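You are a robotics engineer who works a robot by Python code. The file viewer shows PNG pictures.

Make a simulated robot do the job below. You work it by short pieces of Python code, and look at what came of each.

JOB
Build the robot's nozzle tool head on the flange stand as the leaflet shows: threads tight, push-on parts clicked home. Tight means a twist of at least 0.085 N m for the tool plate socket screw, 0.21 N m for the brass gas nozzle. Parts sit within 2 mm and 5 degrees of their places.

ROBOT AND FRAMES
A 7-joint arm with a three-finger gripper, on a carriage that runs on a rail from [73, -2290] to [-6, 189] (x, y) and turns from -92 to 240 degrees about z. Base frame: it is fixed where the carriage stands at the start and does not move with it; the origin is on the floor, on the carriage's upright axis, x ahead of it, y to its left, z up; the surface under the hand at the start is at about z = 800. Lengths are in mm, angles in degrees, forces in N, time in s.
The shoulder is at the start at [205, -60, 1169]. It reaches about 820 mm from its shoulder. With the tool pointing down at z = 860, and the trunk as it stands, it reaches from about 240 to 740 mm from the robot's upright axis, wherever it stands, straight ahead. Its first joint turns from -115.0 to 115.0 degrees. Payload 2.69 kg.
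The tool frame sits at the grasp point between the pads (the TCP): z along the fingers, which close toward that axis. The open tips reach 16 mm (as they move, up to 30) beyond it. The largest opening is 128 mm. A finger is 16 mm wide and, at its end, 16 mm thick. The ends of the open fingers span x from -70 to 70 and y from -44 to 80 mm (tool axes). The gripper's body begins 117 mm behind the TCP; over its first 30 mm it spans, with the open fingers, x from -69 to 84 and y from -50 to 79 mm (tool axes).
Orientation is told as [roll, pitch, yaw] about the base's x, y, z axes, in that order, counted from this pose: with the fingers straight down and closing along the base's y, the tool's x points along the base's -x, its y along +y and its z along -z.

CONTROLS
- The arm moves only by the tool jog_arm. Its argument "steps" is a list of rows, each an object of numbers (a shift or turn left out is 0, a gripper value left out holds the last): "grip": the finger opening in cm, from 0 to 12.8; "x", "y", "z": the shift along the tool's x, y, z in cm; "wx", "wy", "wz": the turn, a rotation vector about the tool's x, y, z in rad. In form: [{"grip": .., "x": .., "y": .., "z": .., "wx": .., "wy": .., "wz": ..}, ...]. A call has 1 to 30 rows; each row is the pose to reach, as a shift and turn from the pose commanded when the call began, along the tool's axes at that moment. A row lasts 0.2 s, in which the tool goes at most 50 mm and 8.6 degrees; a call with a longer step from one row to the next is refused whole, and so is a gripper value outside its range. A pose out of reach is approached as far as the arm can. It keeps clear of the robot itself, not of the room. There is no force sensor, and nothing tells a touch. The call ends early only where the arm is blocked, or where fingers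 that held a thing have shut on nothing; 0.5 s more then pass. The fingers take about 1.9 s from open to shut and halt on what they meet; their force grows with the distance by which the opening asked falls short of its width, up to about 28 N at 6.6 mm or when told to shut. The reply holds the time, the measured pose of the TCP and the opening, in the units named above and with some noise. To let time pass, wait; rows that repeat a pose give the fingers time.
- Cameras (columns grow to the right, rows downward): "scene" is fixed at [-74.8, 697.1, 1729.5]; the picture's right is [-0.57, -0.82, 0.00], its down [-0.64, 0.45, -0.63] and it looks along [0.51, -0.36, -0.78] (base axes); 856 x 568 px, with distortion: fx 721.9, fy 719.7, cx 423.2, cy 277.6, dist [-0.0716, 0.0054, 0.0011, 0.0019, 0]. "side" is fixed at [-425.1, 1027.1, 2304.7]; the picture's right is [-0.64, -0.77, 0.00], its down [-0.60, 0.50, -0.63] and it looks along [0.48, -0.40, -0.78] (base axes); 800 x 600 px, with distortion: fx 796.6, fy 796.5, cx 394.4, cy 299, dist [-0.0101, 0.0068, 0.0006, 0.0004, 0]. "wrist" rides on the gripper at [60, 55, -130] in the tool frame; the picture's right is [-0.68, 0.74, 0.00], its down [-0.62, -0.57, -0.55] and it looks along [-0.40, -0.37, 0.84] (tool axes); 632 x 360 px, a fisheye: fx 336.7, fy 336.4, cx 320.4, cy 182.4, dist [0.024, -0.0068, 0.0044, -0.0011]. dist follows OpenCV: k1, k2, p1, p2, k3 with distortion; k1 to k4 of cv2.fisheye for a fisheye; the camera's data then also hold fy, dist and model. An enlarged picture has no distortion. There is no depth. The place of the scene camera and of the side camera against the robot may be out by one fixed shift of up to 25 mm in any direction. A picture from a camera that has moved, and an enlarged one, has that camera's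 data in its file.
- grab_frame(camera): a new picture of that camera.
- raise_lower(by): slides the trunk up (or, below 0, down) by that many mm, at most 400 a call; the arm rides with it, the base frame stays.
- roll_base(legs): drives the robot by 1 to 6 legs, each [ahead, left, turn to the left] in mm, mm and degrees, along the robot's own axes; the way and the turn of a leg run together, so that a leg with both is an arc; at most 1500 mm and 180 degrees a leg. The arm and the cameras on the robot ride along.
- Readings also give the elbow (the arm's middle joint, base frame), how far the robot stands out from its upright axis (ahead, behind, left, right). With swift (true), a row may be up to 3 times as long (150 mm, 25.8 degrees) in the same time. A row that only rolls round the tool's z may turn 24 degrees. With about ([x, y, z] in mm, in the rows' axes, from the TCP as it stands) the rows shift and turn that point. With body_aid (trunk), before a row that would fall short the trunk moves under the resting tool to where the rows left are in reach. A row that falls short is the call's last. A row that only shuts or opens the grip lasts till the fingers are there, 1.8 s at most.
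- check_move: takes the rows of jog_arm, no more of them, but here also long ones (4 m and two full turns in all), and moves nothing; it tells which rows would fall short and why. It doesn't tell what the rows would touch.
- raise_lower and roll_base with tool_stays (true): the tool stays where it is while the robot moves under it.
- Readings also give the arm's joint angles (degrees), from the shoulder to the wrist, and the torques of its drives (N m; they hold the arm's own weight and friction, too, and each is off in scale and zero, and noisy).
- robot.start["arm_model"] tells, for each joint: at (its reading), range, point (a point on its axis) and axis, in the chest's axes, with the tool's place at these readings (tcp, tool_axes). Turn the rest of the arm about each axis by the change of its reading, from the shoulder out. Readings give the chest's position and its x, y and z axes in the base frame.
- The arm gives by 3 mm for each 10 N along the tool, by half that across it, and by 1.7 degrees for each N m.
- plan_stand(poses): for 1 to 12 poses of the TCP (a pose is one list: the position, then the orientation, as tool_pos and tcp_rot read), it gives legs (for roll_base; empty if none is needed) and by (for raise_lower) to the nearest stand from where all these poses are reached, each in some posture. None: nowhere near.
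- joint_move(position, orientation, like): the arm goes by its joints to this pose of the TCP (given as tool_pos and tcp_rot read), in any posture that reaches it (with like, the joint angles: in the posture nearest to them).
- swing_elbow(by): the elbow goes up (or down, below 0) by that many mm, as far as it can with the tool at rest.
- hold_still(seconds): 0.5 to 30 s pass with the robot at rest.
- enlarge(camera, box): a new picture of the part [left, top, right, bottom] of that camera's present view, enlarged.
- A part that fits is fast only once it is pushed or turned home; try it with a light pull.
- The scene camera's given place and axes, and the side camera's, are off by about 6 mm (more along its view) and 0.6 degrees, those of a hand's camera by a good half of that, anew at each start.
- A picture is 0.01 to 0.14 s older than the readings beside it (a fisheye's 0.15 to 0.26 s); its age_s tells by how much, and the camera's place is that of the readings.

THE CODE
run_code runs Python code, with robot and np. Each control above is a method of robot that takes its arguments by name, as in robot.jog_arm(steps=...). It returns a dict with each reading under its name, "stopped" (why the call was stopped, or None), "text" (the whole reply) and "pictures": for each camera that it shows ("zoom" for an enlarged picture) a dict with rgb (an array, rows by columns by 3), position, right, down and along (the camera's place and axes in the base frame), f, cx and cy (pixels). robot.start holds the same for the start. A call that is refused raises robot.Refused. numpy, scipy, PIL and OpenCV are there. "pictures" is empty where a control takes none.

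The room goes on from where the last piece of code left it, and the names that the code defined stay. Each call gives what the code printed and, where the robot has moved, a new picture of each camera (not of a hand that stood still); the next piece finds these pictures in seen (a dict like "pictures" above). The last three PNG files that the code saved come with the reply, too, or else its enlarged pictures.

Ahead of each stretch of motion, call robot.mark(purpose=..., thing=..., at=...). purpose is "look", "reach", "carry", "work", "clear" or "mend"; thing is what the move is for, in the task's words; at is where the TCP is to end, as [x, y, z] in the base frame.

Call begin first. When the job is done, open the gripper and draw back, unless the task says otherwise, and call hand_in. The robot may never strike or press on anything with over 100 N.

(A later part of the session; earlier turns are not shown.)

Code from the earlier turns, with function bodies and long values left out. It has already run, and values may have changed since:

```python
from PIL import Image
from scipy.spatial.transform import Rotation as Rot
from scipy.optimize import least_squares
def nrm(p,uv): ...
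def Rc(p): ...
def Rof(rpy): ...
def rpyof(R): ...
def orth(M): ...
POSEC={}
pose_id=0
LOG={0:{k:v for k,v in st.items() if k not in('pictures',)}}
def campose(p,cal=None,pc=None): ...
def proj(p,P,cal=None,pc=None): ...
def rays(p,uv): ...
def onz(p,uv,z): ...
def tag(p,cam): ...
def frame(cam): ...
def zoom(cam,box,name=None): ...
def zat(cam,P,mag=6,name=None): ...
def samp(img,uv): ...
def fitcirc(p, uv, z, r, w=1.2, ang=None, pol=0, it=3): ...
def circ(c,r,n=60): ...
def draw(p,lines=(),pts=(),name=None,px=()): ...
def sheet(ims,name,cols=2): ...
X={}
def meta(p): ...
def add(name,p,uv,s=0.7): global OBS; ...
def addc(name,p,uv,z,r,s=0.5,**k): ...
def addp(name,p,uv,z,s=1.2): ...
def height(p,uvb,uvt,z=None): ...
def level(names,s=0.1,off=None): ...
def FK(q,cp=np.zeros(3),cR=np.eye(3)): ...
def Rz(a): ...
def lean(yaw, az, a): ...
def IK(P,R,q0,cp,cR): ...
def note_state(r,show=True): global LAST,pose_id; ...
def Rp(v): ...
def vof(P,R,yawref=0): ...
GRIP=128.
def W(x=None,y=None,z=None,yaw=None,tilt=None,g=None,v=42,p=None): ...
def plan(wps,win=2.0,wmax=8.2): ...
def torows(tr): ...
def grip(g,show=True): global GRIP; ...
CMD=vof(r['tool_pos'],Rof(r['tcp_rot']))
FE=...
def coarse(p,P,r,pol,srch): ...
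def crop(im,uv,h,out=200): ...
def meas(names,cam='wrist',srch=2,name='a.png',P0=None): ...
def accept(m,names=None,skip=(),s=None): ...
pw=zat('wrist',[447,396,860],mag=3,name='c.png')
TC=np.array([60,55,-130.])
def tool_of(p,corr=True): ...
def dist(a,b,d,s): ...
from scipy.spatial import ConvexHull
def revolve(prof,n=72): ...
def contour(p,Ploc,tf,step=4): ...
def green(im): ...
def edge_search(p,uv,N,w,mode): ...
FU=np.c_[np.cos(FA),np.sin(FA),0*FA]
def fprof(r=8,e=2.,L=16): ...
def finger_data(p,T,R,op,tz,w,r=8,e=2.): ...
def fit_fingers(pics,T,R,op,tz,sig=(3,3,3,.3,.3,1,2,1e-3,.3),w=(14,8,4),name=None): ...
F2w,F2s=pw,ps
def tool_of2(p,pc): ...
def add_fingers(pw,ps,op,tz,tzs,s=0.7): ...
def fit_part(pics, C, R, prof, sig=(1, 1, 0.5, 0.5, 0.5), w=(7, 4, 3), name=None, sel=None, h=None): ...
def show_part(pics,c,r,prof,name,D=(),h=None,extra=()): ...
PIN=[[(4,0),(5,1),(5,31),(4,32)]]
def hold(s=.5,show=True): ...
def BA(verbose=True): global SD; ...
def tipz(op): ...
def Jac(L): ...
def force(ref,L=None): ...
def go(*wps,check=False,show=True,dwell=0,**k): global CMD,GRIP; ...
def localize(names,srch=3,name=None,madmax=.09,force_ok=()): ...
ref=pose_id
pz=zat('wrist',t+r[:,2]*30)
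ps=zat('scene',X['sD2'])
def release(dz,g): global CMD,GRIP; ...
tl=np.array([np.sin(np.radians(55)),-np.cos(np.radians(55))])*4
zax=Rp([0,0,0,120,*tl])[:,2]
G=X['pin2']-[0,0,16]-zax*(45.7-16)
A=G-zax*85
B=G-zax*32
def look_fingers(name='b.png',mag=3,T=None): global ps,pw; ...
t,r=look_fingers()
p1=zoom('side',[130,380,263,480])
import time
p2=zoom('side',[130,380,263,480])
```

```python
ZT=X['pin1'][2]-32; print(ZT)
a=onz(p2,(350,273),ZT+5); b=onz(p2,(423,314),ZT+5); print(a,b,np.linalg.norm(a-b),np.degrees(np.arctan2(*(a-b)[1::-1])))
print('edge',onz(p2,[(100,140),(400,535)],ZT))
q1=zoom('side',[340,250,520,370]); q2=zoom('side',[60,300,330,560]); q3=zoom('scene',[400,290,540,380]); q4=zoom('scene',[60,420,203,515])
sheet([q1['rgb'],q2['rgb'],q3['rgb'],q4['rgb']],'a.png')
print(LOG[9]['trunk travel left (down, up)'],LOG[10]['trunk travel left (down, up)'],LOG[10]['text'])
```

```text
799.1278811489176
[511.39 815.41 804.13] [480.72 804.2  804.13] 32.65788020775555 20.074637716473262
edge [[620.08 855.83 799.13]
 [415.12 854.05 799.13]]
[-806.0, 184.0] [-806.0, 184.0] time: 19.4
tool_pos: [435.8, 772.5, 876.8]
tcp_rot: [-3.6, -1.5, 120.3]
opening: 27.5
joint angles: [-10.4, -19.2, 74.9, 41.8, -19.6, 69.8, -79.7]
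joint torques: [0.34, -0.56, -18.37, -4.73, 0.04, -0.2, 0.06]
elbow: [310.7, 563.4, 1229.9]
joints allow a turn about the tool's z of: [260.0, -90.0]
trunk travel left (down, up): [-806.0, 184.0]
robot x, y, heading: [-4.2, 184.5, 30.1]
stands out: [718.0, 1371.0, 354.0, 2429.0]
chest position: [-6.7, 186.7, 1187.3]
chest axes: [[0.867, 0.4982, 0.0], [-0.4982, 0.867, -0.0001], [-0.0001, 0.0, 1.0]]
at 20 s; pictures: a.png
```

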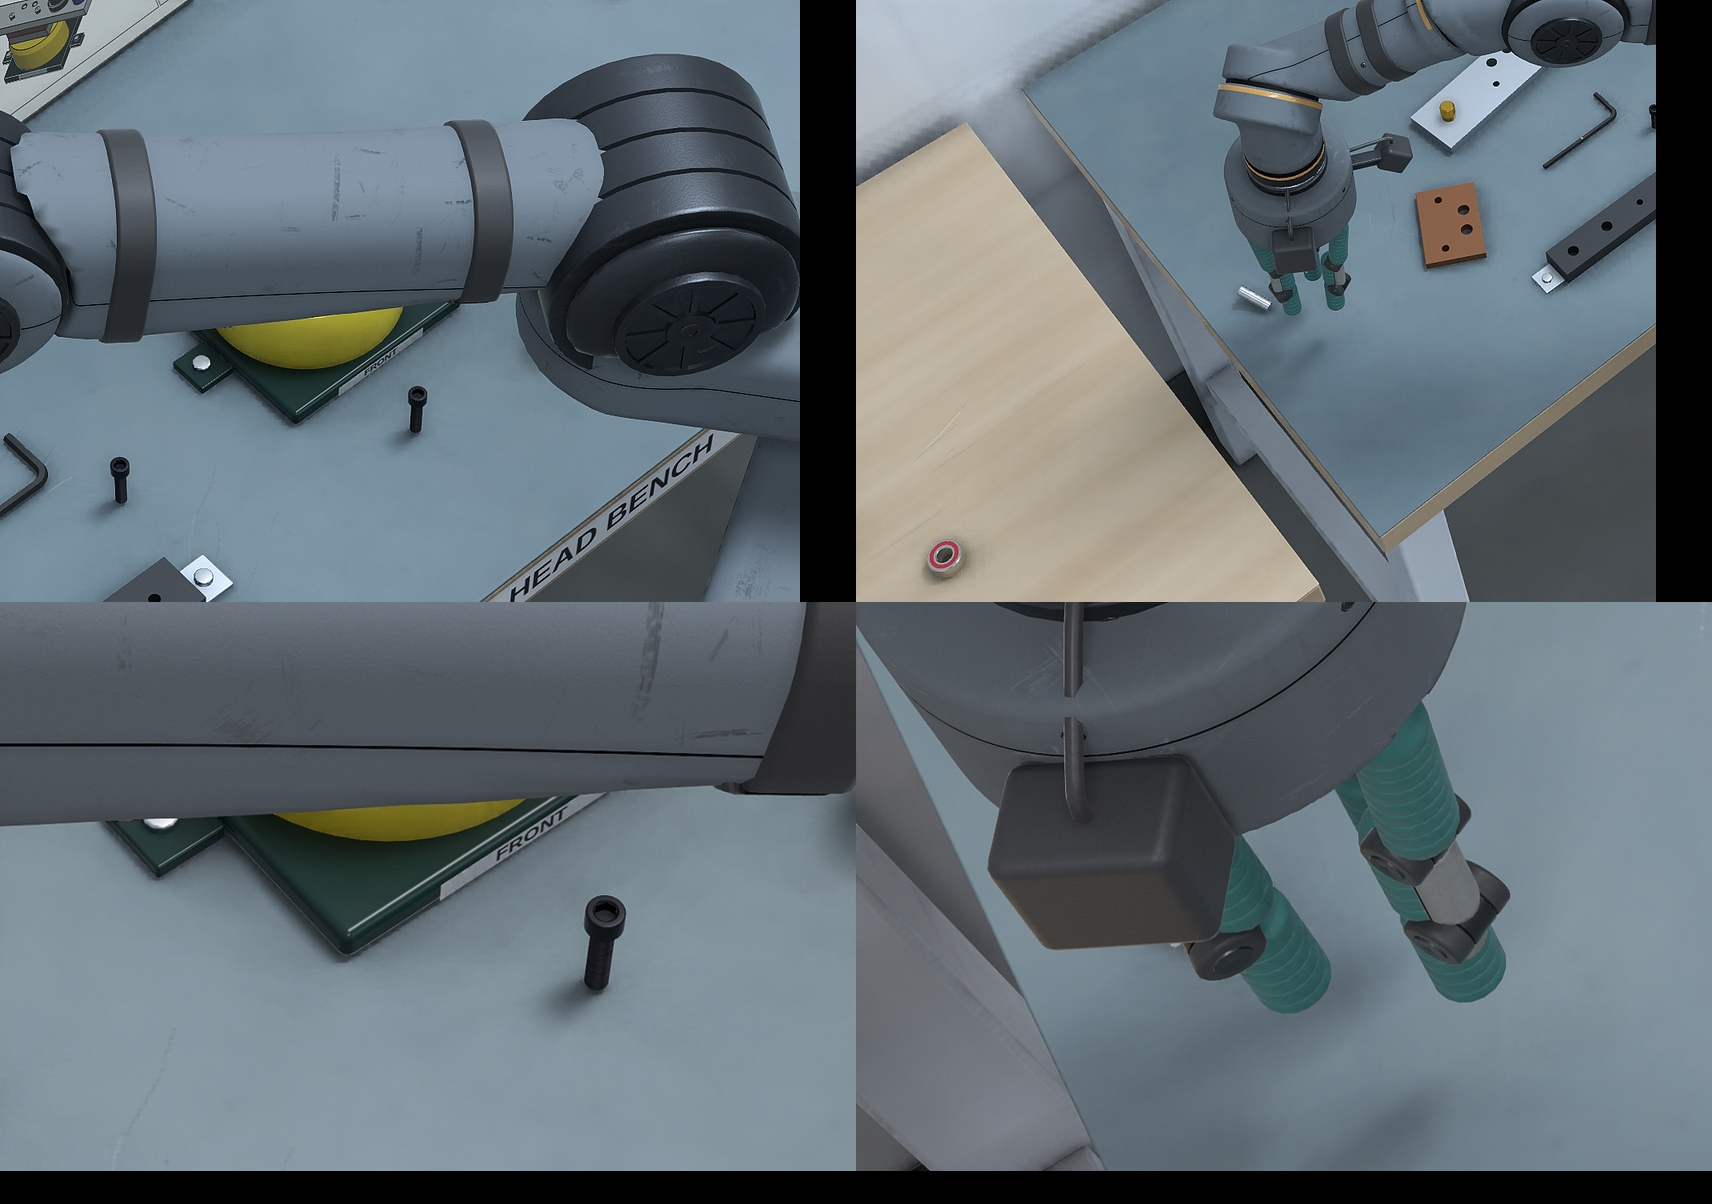

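```python
def tilt_to(az,a): return np.array([np.sin(np.radians(az)),-np.cos(np.radians(az))])*a
PC=(a+b)/2; AZ=20.07; LAM=60
def pinch_pose(PC,AZ,s,h,op):
    u=np.array([np.cos(np.radians(AZ)),np.sin(np.radians(AZ)),0]); v=np.r_[0,0,0,AZ-90,tilt_to(AZ,LAM)]; R=Rp(v)
    E=PC+u*s; E[2]=ZT+h; v[:3]=E-R@[0,-(op/2+8)/2,tipz(op)]; return v
v=pinch_pose(PC,AZ,-8,45,20); print(v,Rp(v))
wp=[W(x=440,y=772,z=915,yaw=80,tilt=tilt_to(35,14),v=15),W(x=462,y=790,z=890,yaw=v[3],tilt=v[4:],g=20,v=15),W(p=v,z=v[2],v=12)]
go(*wp,check=True)
cp=LAST['chest position']; cR=np.array(LAST['chest axes']).T; q=np.array(LAST['joint angles'])
for vv in plan(wp)[::3]:
    q,e=IK(vv[:3],Rp(vv),q,cp,cR); print(vv,q,round(e,2))
```

```text
[468.94 799.89 866.57 -69.93  20.59 -56.36] [[-0.34  0.47  0.81]
 [ 0.94  0.17  0.3 ]
 [ 0.    0.87 -0.5 ]]
29 would fall short: row 25, 26, 27, 28, 29 (row 25: the arm is stretched; short by 3.0 mm and 176.0 degrees; another posture of the arm reaches the last pose; with body_aid the robot looks for a place from which the rows are in reach)
[437.03 772.16 878.54 118.05   3.51  -2.74  28.  ] [ -9.36 -20.44  73.77  43.63 -19.45  68.33 -76.76] 0.0
[438.69 772.07 898.85  96.86   6.03  -7.6   28.  ] [ -3.57 -29.4   66.73  55.23 -20.65  57.6  -46.24] 0.0
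[440.94 772.77 913.84  73.64   8.56 -13.38  27.66] [  1.65 -38.13  62.32  63.09 -25.94  48.94 -11.29] 0.0
[444.31 775.52 910.11  50.65  10.49 -20.26  26.43] [  8.69 -49.75  63.61  64.21 -37.16  44.26  27.2 ] 0.0
[447.68 778.28 906.27  27.65  12.42 -27.14  25.21] [ 17.85 -63.42  68.09  59.02 -49.45  45.71  62.62] 0.0
[451.05 781.04 902.44   4.66  14.34 -34.02  23.98] [ 26.21 -75.43  74.6   49.96 -60.04  50.37  92.87] 0.0
[454.43 783.8  898.6  -18.33  16.27 -40.91  22.75] [ 32.27 -84.27  82.37  38.79 -69.04  56.18 119.22] 0.0
[457.8  786.56 894.77 -41.32  18.19 -47.79  21.53] [ 35.13 -89.33  91.01  26.5  -77.19  62.13 143.25] 0.0
[461.22 789.41 890.72 -64.13  20.1  -54.62  20.31] [ 34.1  -90.11 100.02  14.38 -85.09  67.56 166.32] 0.0
[468.16 798.79 869.19 -69.93  20.59 -56.36  20.  ] [ 26.92 -82.57 106.81   6.82 -86.95  68.1  172.  ] 0.0
at 20 s; pictures: scene, wrist, side
```

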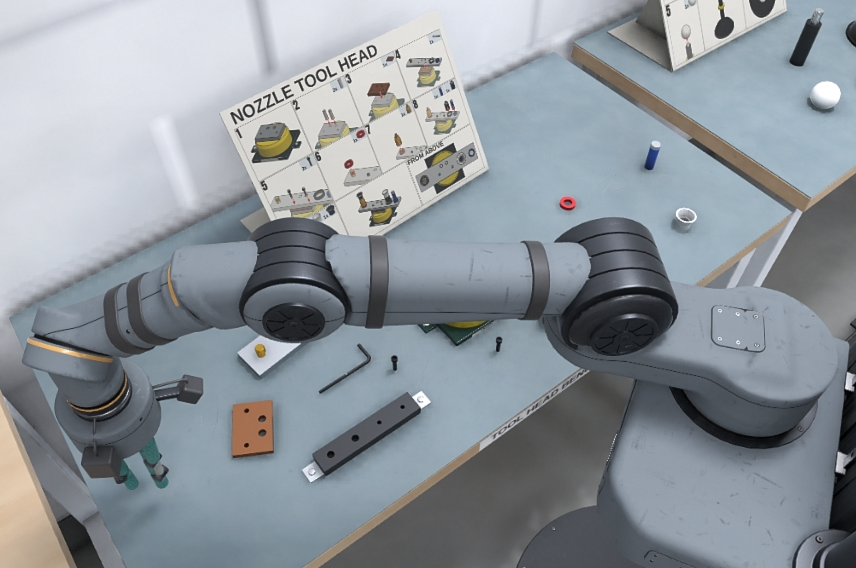

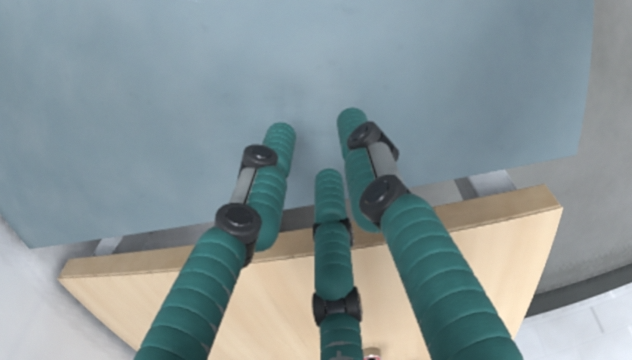

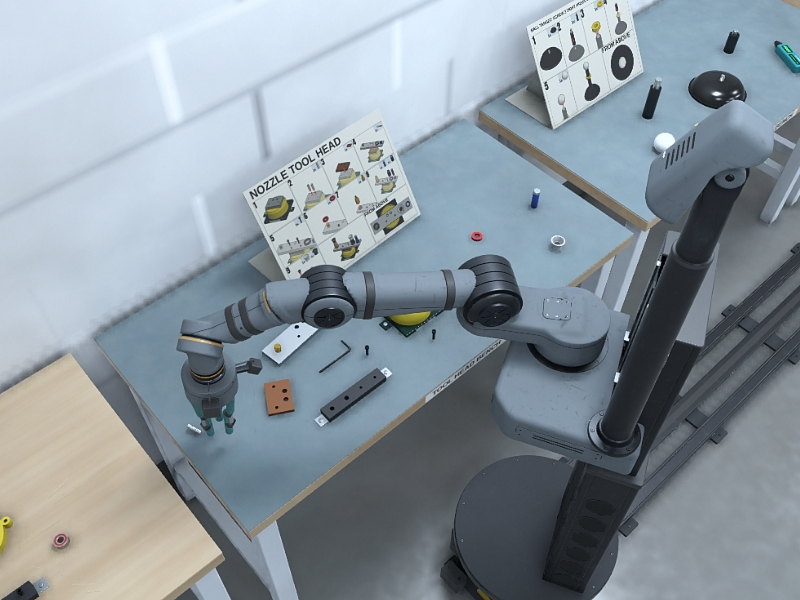

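```python
def tri(rs):
    A=np.zeros((3,3));b_=np.zeros(3)
    for o,d in rs: M=np.eye(3)-np.outer(d,d); A+=M; b_+=M@o
    return np.linalg.solve(A,b_)
def tray(p,uv,T,R): o,d=rays(p,uv); return (o-T)@R,d[0]@R
T2,R2=tool_of(F2w)
box=[tri([tray(F2s,u1,T2,R2),tray(q4,u2,t,r)]) for u1,u2 in [((322,82),(189,346)),((478,73),(362,333))]]; print(box)
def pinch_pose(PC,AZ,s,h,op):
    u=np.array([np.cos(np.radians(AZ)),np.sin(np.radians(AZ)),0]); v=np.r_[0,0,0,AZ+150,tilt_to(AZ,LAM)]; R=Rp(v)
    E=PC+u*s; E[2]=ZT+h; v[:3]=E-R@(-FU[2]*(op/2+8)/2+[0,0,tipz(op)]); return v
v=pinch_pose(PC,AZ,-6.5,6.5,20); print('finger dirs',FU@Rp(v).T,'box z',[(v[:3]+Rp(v)@b_)[2]-ZT for b_ in box],'cam',(v[:3]+Rp(v)@TC)[2]-ZT)
v=pinch_pose(PC,AZ,-8,40,20); print(v)
wp=[W(x=440,y=772,z=915,yaw=128,tilt=tilt_to(35,12),v=14),W(x=462,y=792,z=895,yaw=v[3],tilt=v[4:],g=20,v=14),W(p=v,z=v[2],v=9)]
go(*wp,check=True,wmax=6)
q=np.array(LAST['joint angles'])
for vv in plan(wp,wmax=6)[::3]:
    q,e=IK(vv[:3],Rp(vv),q,cp,cR); print(vv,q,round(e,2))
v2=pinch_pose(PC,AZ,-6.5,2,20); go(*wp,W(p=v2,z=v2[2]),check=True,wmax=6)
```

```text
[array([ -67.84,   21.89, -128.03]), array([ -52.53,   48.89, -128.6 ])]
finger dirs [[ 0.06 -0.9  -0.43]
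 [-0.53  0.73 -0.43]
 [ 0.47  0.17  0.87]] box z [np.float64(32.59768787562075), np.float64(32.67915624160992)] cam 115.12853002998793
[468.94 799.89 861.57 170.07  20.59 -56.36]
20 every row is in reach
[437.15 772.15 880.02 120.7    3.59  -2.95  28.  ] [ -9.   -20.97  73.39  44.12 -19.51  67.97 -79.03] 0.0
[440.43 772.61 911.62 128.68   7.03 -10.68  27.76] [ -0.56 -34.36  64.12  58.57 -23.56  54.5  -72.66] 0.0
[446.21 777.65 909.35 139.88  10.75 -22.97  25.74] [  8.38 -50.59  63.73  65.57 -42.5   43.01 -55.89] 0.0
[452.18 783.07 903.93 151.29  14.47 -35.59  23.57] [ 17.53 -66.47  69.4   63.25 -68.05  44.84 -41.17] 0.0
[458.14 788.49 898.51 162.69  18.19 -48.2   21.4 ] [ 21.28 -75.03  77.06  59.32 -90.33  53.52 -35.  ] 0.0
[463.83 794.08 886.2  170.07  20.59 -56.36  20.  ] [  19.4   -75.05   84.28   55.29 -102.75   60.99  -34.76] 0.0
[468.51 799.41 863.63 170.07  20.59 -56.36  20.  ] [  16.29  -71.12   88.49   51.52 -103.49   60.32  -34.03] 0.0
21 every row is in reach
at 20 s; pictures: scene, wrist, side
```

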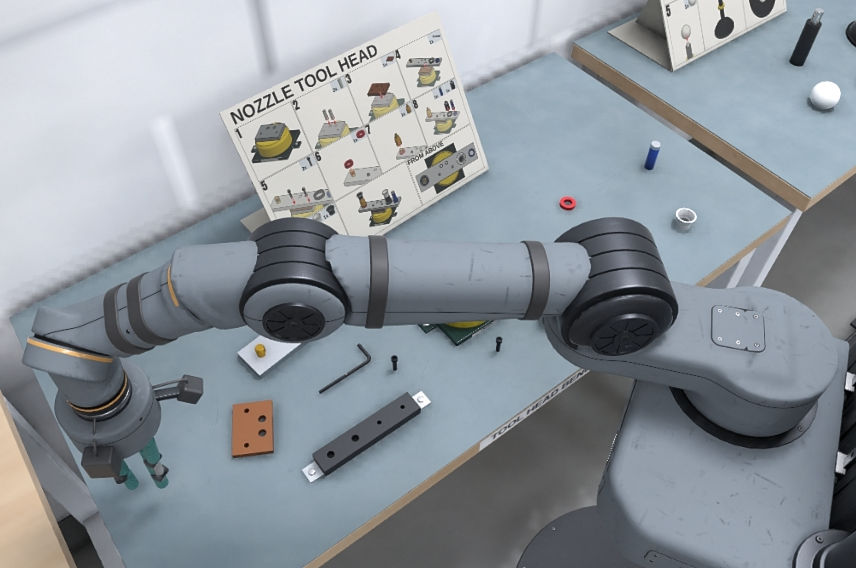

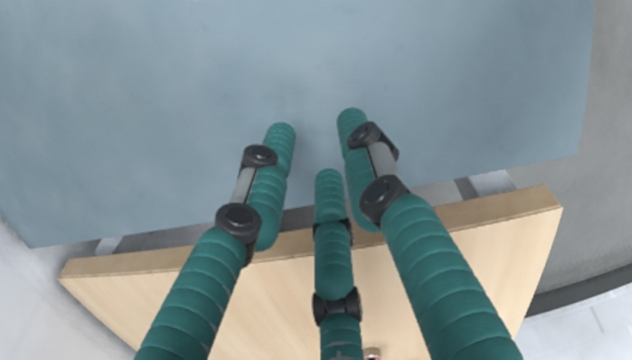

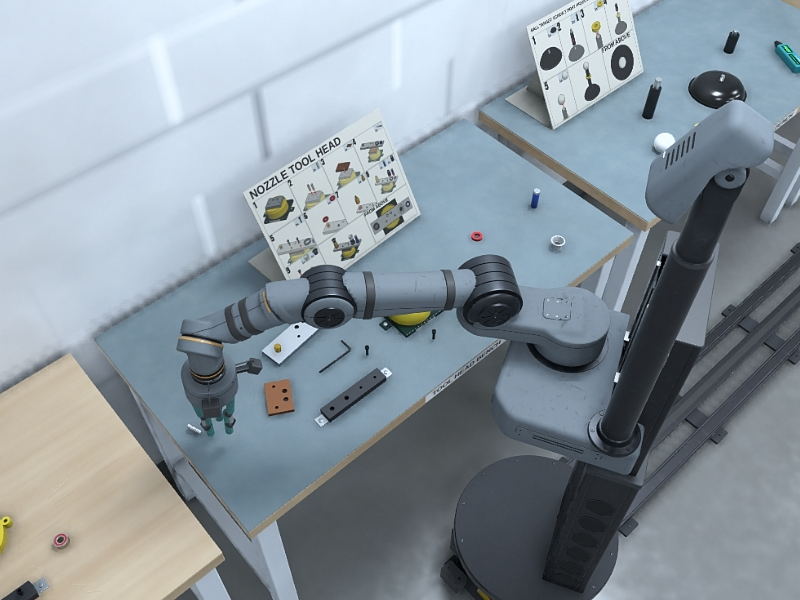

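```python
robot.mark(purpose='mend',thing='fallen dowel pin',at=pinch_pose(PC,AZ,-6.5,6.5,20)[:3].tolist())
go(*wp,wmax=6,dwell=2)
print(LAST['elbow'],LAST['chest position'])
t,r=look_fingers()
pd=zat('side',PC+[0,0,15]); pz=zat('wrist',PC); sheet([pd['rgb'],pz['rgb']],'a.png')
```

```text
#11 t=24.0 pos [466.9, 799.7, 861.6] rot [-41.1, 48.5, 150.9] open 19.4 err [-2.04 -0.19  0.03] 
   q [12.9, -67.5, 87.3, 56.2, -106.7, 60.0, -29.2] tau [0.01, -0.33, -17.36, -4.5, -1.1, 0.65, 0.03] stopped None
[224.5, 548.9, 1168.7] [-7.4, 185.6, 1189.2]
fingers dx [ 0.54  0.8   0.42 -0.01  0.01  0.05  0.05  0.   -0.4 ] mad px 0.19 61
scene says tool [468.21 798.56 861.95 170.06  20.89 -56.34] op 19.4  wrist says [467.67 797.76 861.53]
at 24 s; pictures: scene, wrist, side, b.png, a.png
```

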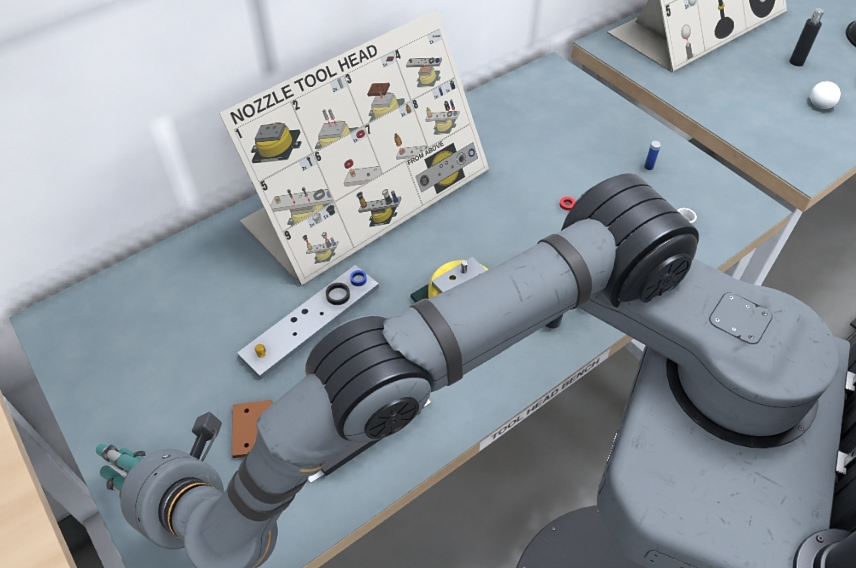

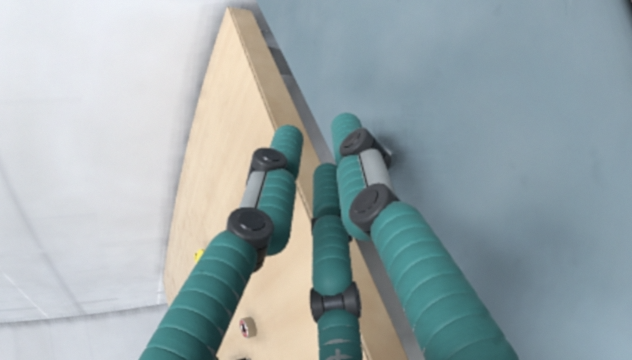

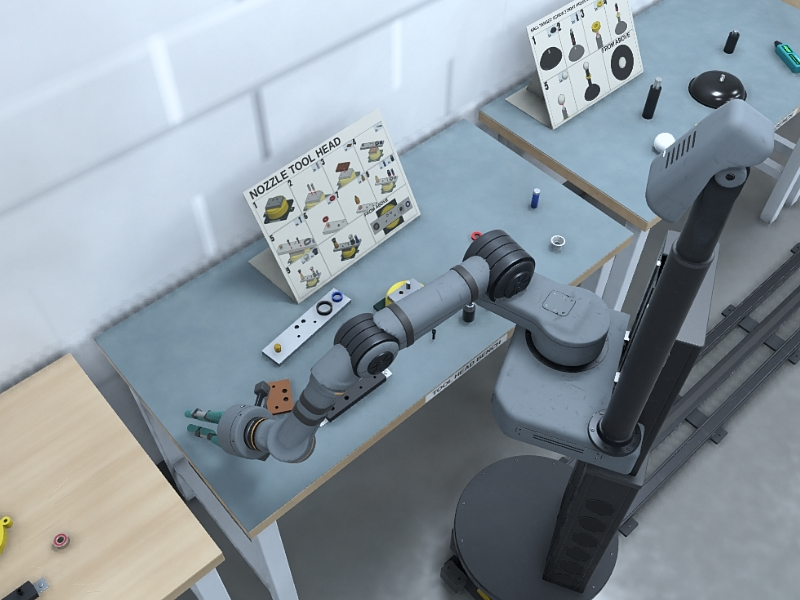

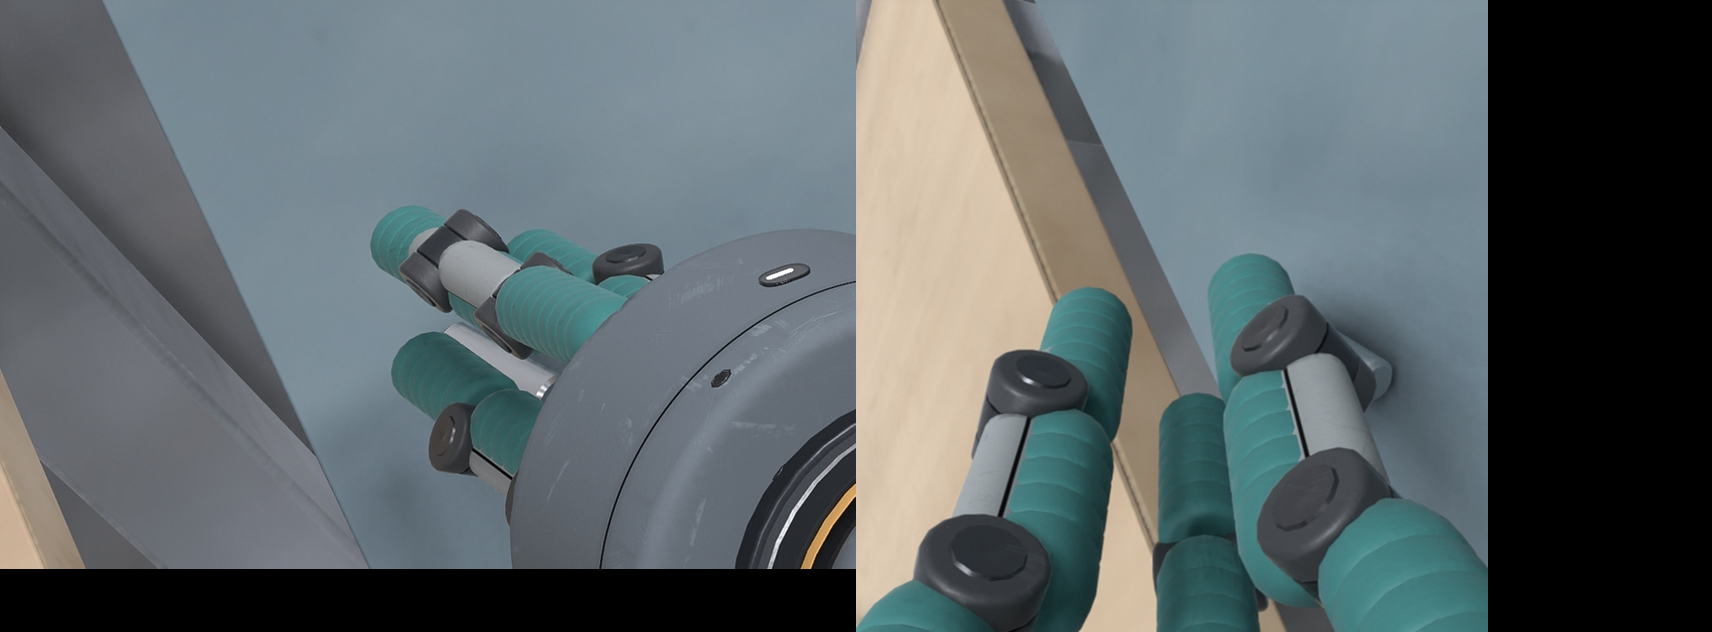

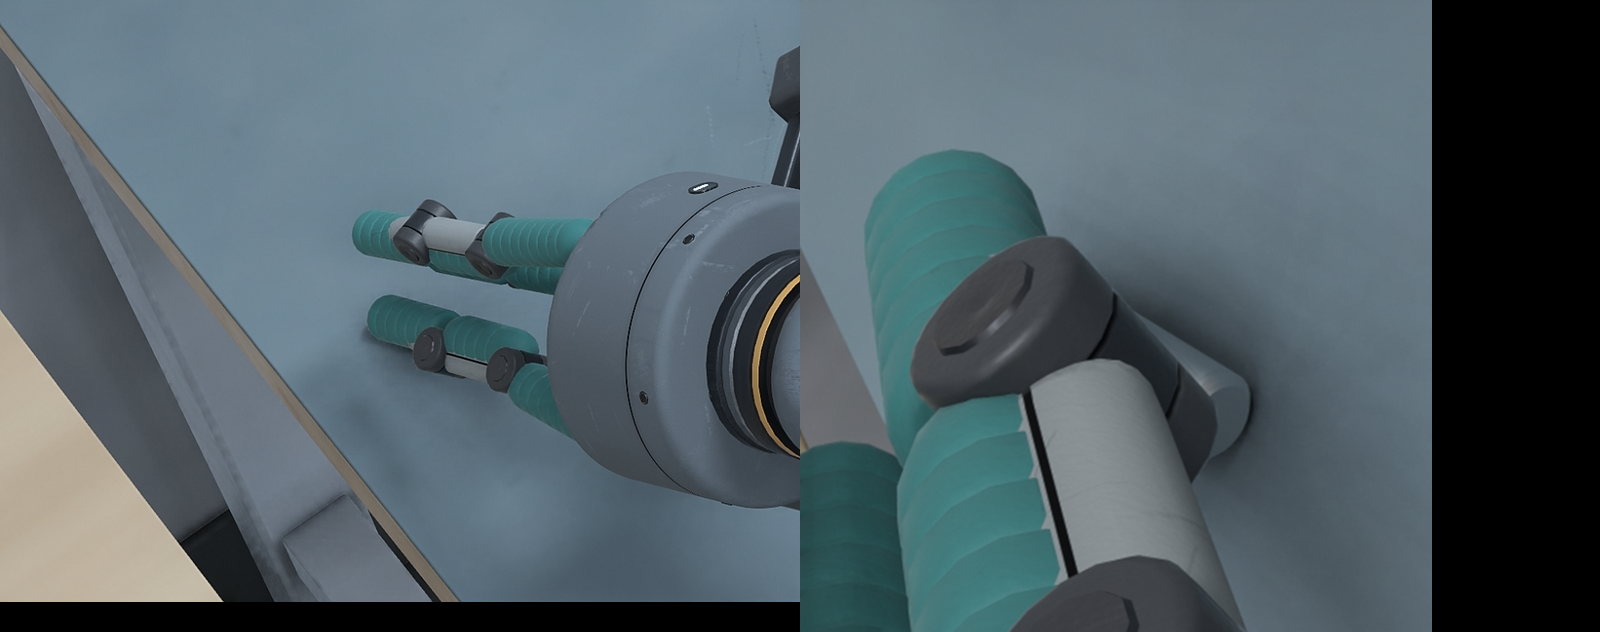

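```python
def Rlie(az): return Rz(az)@Rot.from_euler('y',90,degrees=True).as_matrix()
u=Rlie(AZ)[:,2]
POSEC[pose_id]=np.r_[t-tool_of(pw,False)[0],0,0,0]
td=fit_fingers([ps,pd],t,r,19.4,tipz(19.4),sig=(1,1,1,.1,.1,.3,.7,1e-3,.3),w=(8,4)); print(td[0])
show_part([p2,ps,pz],PC-u*16,Rlie(AZ),PIN,'a.png',h=.8)
```

```text
fingers dx [ 0.48  0.13 -0.83 -0.01  0.02  0.02 -0.    0.   -0.37] mad px 0.20 111
[468.69 798.7  861.12]
at 24 s; pictures: a.png
```

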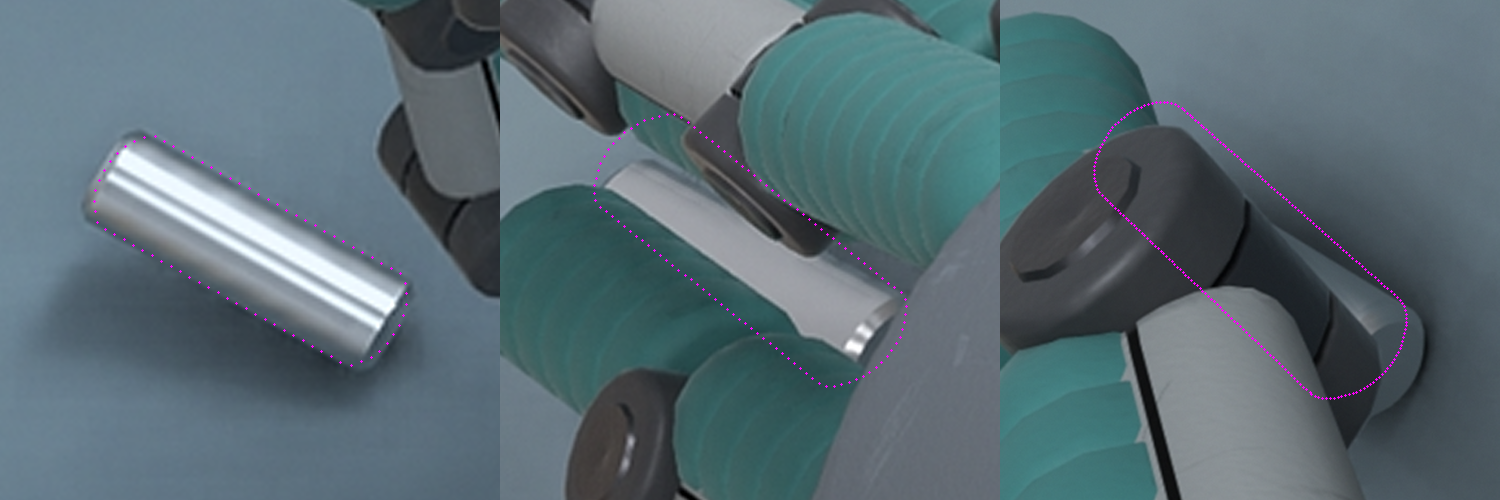

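```python
ps=zat('scene',PC); pz=zat('wrist',PC); pd=zat('side',PC)
c1,M1=crop(ps['rgb'],proj(ps,PC),90,720); c2,M2=crop(pz['rgb'],proj(pz,PC)+[50,30],120,720); sheet([c1,c2],'a.png')
```

```text
at 24 s; pictures: a.png
```

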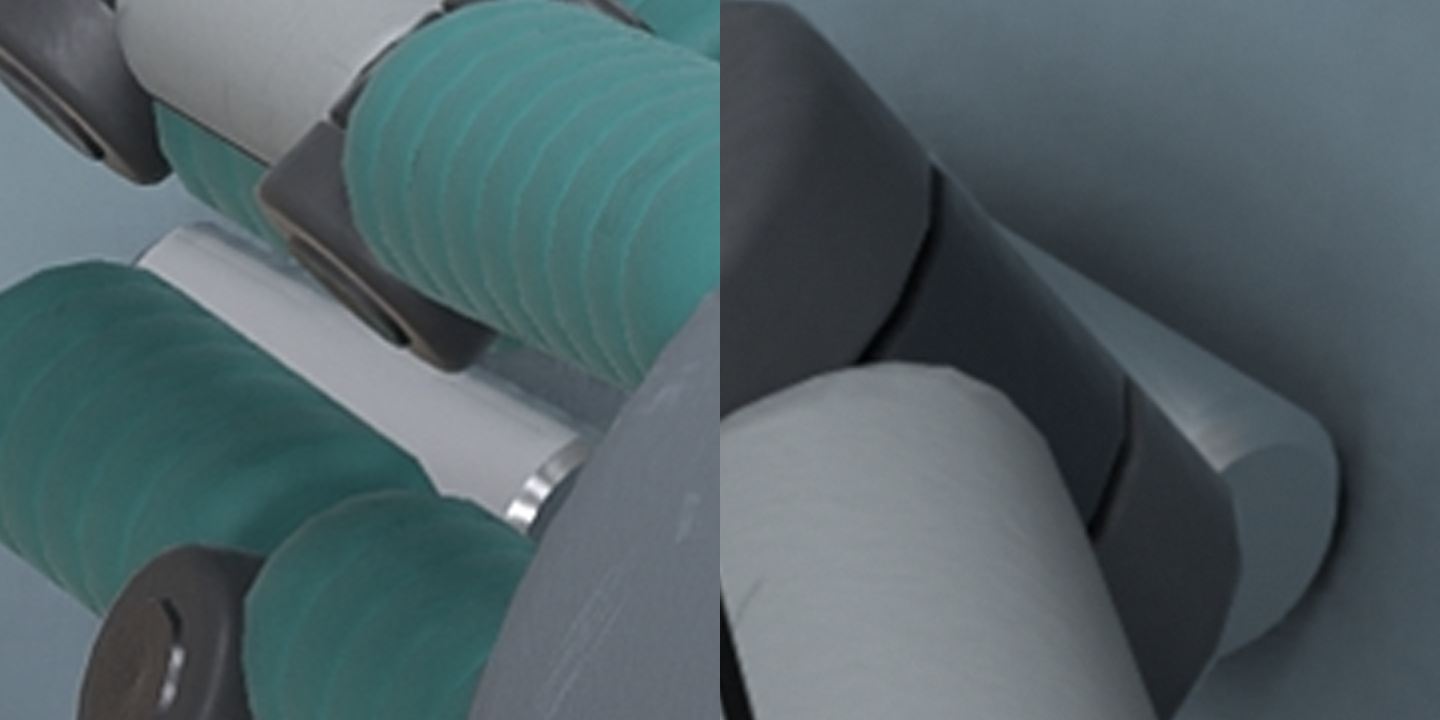

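```python
def uncrop(M,uv): return (np.array(uv,float)-M[:,2])/M[0,0]
def pdist(U,q):
    A=U[:-1];B=U[1:]; d=B-A; tt=np.clip(((q-A)*d).sum(1)/((d*d).sum(1)+1e-12),0,1); e=q-(A+tt[:,None]*d); k=np.linalg.norm(e,axis=1).argmin()
    return np.linalg.norm(e[k])*np.sign(d[k,0]*e[k,1]-d[k,1]*e[k,0])
def hull(p,P):
    uv=proj(p,P); h=ConvexHull(uv).vertices; return uv[np.r_[h,h[0]]]
Es=uncrop(M1,[(140,256),(160,237),(185,223),(215,226),(260,251),(500,385),(560,419)]); Fs=uncrop(M1,[(533,525),(548,497),(575,468)])
Ew=uncrop(M2,np.array([(1010,230),(1100,284),(1200,344),(1300,406),(1332,442),(1340,490),(1325,560),(1285,615),(1230,652)])-[720,0]); Fw=uncrop(M2,np.array([(1230,466),(1260,449),(1295,444)])-[720,0])
pc0=POSEC[pose_id].copy()
def f(x):
    R=Rlie(x[2]); C=np.array([x[0],x[1],ZT+5+x[6]])-R[:,2]*16; P=revolve(PIN[0])@R.T+C; Fc=circ([0,0,0],4)@R.T+C
    POSEC[pose_id]=pc0+np.r_[x[3:6],0,0,0]
    return np.r_[[pdist(hull(ps,P),q) for q in Es],[pdist(proj(ps,Fc),q) for q in Fs],[pdist(hull(pz,P),q) for q in Ew],[pdist(proj(pz,Fc),q) for q in Fw],x[3:6]/.7,x[6]/.3]
s=least_squares(f,[494,811.5,27,0,0,0,0],diff_step=None); print(s.x,f(s.x))
PC=np.array([s.x[0],s.x[1],ZT+5]); AZ=s.x[2]
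show_part([p2,ps,pz],PC-Rlie(AZ)[:,2]*16,Rlie(AZ),PIN,'a.png',h=.8)
t,r=tool_of(pz); print(vof(t,r,170),CMD)
```

```text
[493.06 810.99  28.21   0.13   0.1    0.18  -0.  ] [ 0.17 -0.7  -1.26 -0.32 -0.16  0.7   1.02  1.1   0.43 -0.28  0.82  0.25 -0.4  -0.47  0.37 -0.16 -0.41  0.12  0.19  0.17 -0.09 -0.26  0.19  0.15  0.26 -0.01]
[468.34 798.67 862.13 170.    20.85 -56.36] [468.94 799.89 861.57 170.07  20.59 -56.36]
at 24 s; pictures: a.png
```

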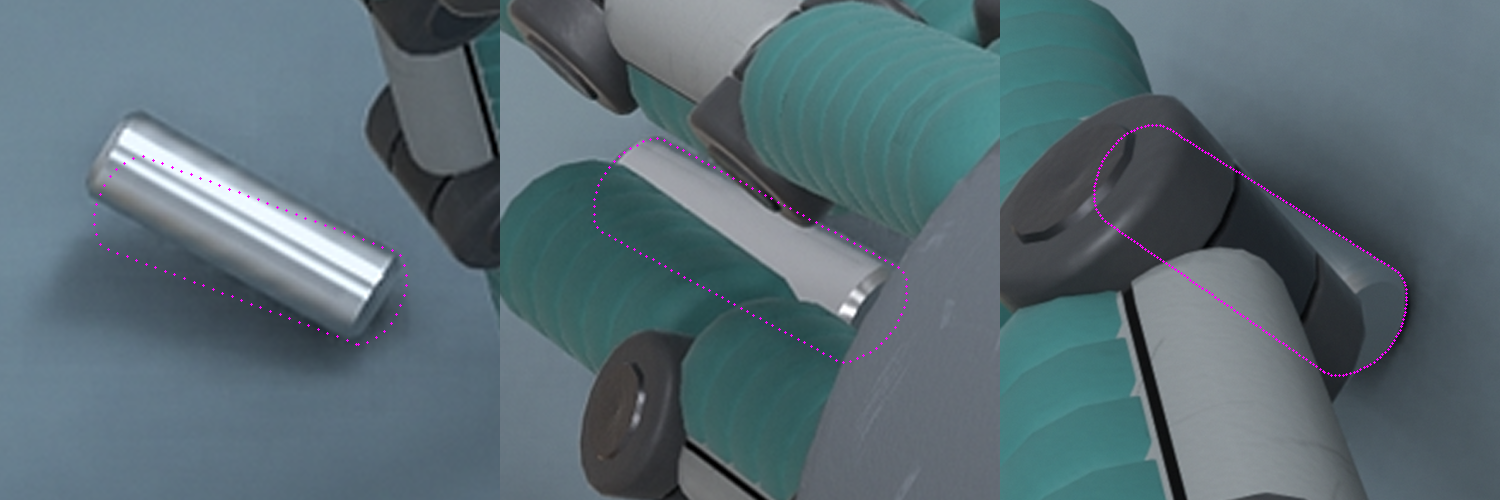

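```python
OFF=np.array([-.5,-1.2,.2])
v=pinch_pose(PC,AZ,-6.5,8.5,20); v[:3]-=OFF; ref=pose_id
go(W(p=v,z=v[2]+18,yaw=v[3],tilt=v[4:],v=6),W(z=v[2],v=5),wmax=3.5,dwell=2); force(ref)
t,r=look_fingers()
def pin_rel(t,r,op):
    R=Rz(AZ); print('finger ends (along, left, above table)',np.array([(t+r@(FU[k]*(op/2+8)+[0,0,tipz(op)])-PC)@R+[0,0,5] for k in range(3)]))
pin_rel(t,r,19.4)
POSEC[pose_id]=np.r_[t-tool_of(pw,False)[0],0,0,0]
pz=zat('wrist',PC); pd=zat('side',PC); show_part([pd,ps,pz],PC-Rlie(AZ)[:,2]*16,Rlie(AZ),PIN,'a.png',h=.8)
```

```text
#12 t=26.3 pos [467.9, 800.7, 831.0] rot [-41.2, 48.8, 159.0] open 19.4 err [-1.54  1.45  1.13] 
   q [19.1, -72.3, 92.1, 54.6, -116.0, 54.1, -22.5] tau [0.03, -0.04, -17.5, -3.98, -0.83, 0.81, -0.02] stopped None
   force on tool ~ [ 0.78  1.79 -0.52] give [0.5  1.65 1.1 ]
fingers dx [ 1.12 -0.14  0.66 -0.01  0.01  0.04  0.29  0.   -0.5 ] mad px 0.24 56
scene says tool [468.09 799.22 830.29 178.23  28.65 -53.18] op 19.7  wrist says [466.98 799.36 829.63]
finger ends (along, left, above table) [[ -6.5  -13.85   9.01]
 [ -6.54  16.81   9.05]
 [  6.59   1.47  32.12]]
at 26 s; pictures: scene, wrist, side, b.png, a.png
```

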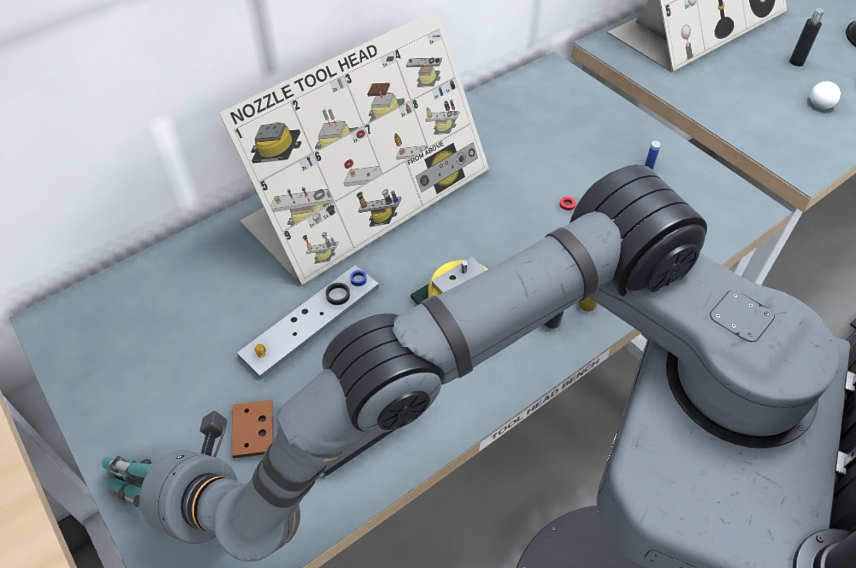

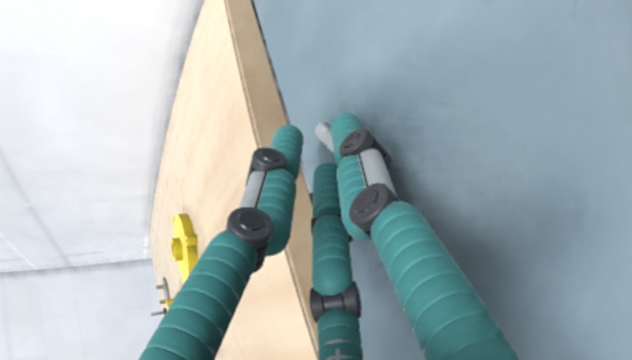

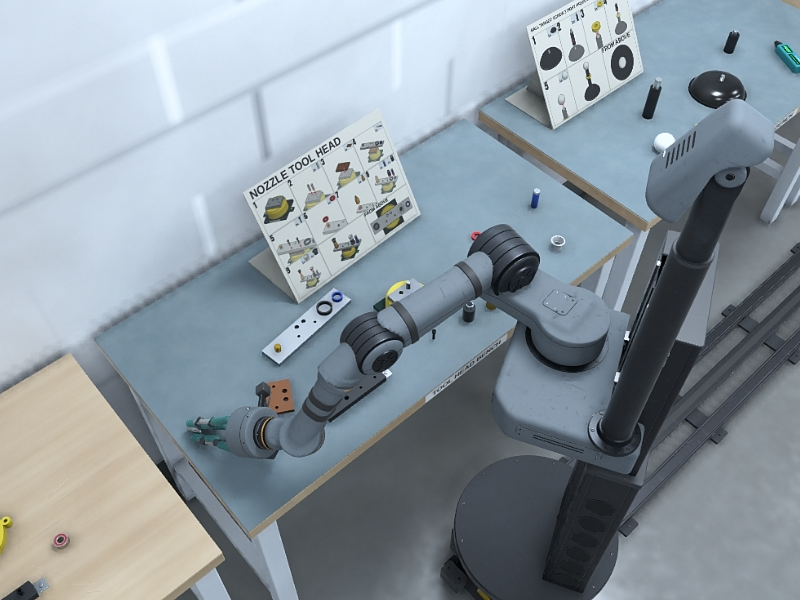

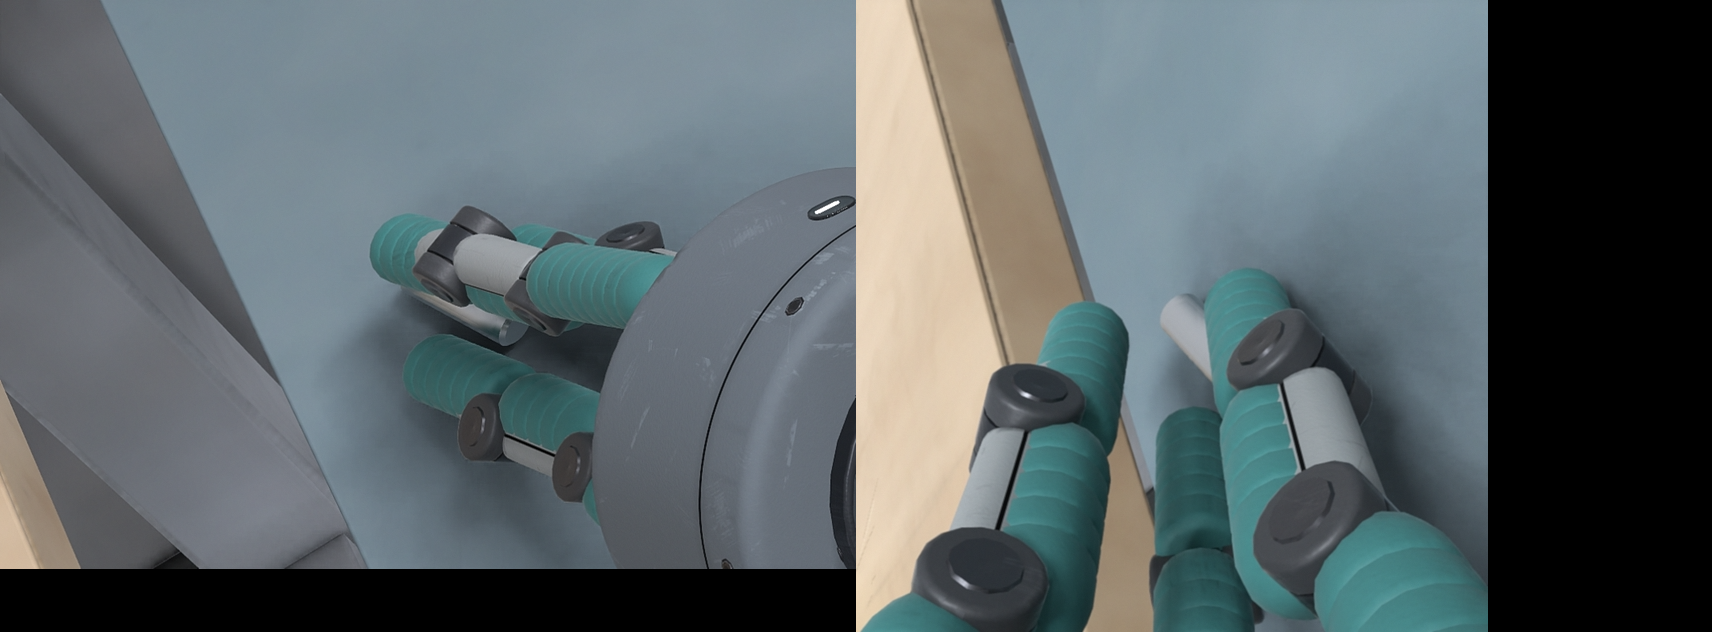

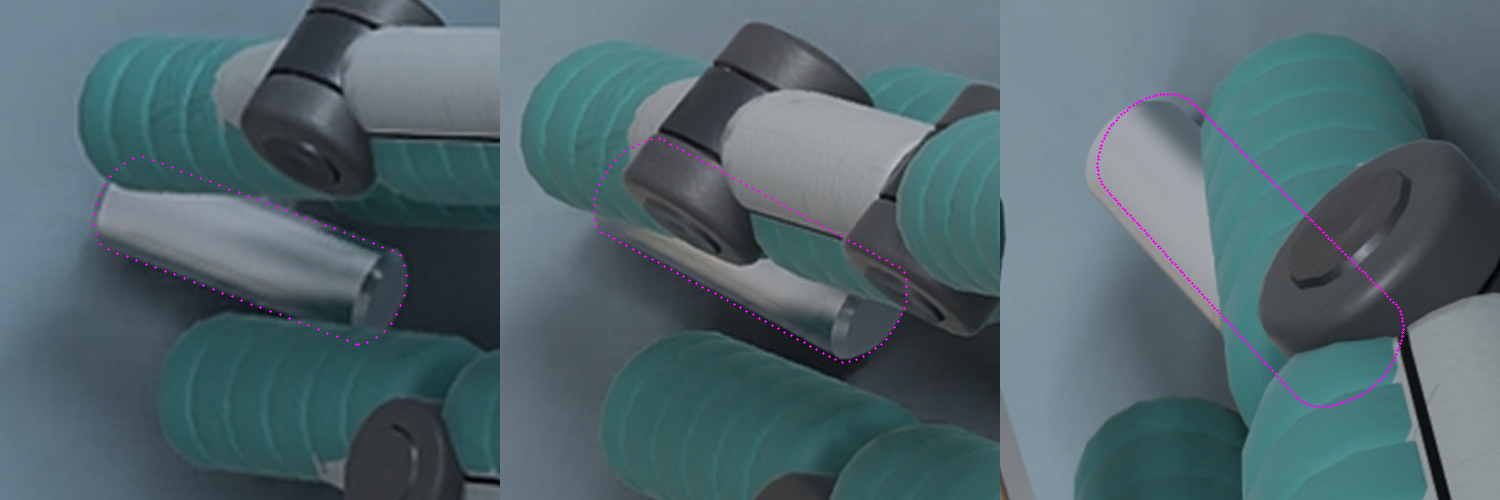

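```python
ref=pose_id; d=Rz(AZ)@[-.4,-1.3,-3.2]
go(W(x=CMD[0]+d[0],y=CMD[1]+d[1],z=CMD[2]-1,v=2),W(z=CMD[2]+d[2],v=2),dwell=2); force(ref)
t,r=look_fingers(None); pin_rel(t,r,19.4)
POSEC[pose_id]=np.r_[t-tool_of(pw,False)[0],0,0,0]
pz=zat('wrist',PC); pd=zat('side',PC); show_part([pd,ps,pz],PC-Rlie(AZ)[:,2]*16,Rlie(AZ),PIN,'a.png',h=.8)
```

```text
#13 t=27.6 pos [467.2, 797.2, 828.8] rot [-41.3, 48.9, 158.8] open 19.4 err [-2.5  -0.71  2.13] 
   q [19.4, -72.6, 92.3, 54.7, -116.3, 54.4, -22.3] tau [-0.58, 0.01, -16.01, -4.07, -0.74, 0.28, 0.01] stopped None
   force on tool ~ [-1.04 -2.14  3.25] give [-0.96 -2.17  1.  ]
fingers dx [ 0.19  0.59  0.16 -0.01  0.    0.05  0.2   0.   -0.53] mad px 0.19 47
scene says tool [468.72 797.05 828.45 178.13  28.5  -53.28] op 19.6  wrist says [468.53 796.47 828.3 ]
finger ends (along, left, above table) [[ -7.01 -16.12   7.2 ]
 [ -6.97  14.54   7.2 ]
 [  6.12  -0.81  30.29]]
at 28 s; pictures: scene, wrist, side, a.png
```

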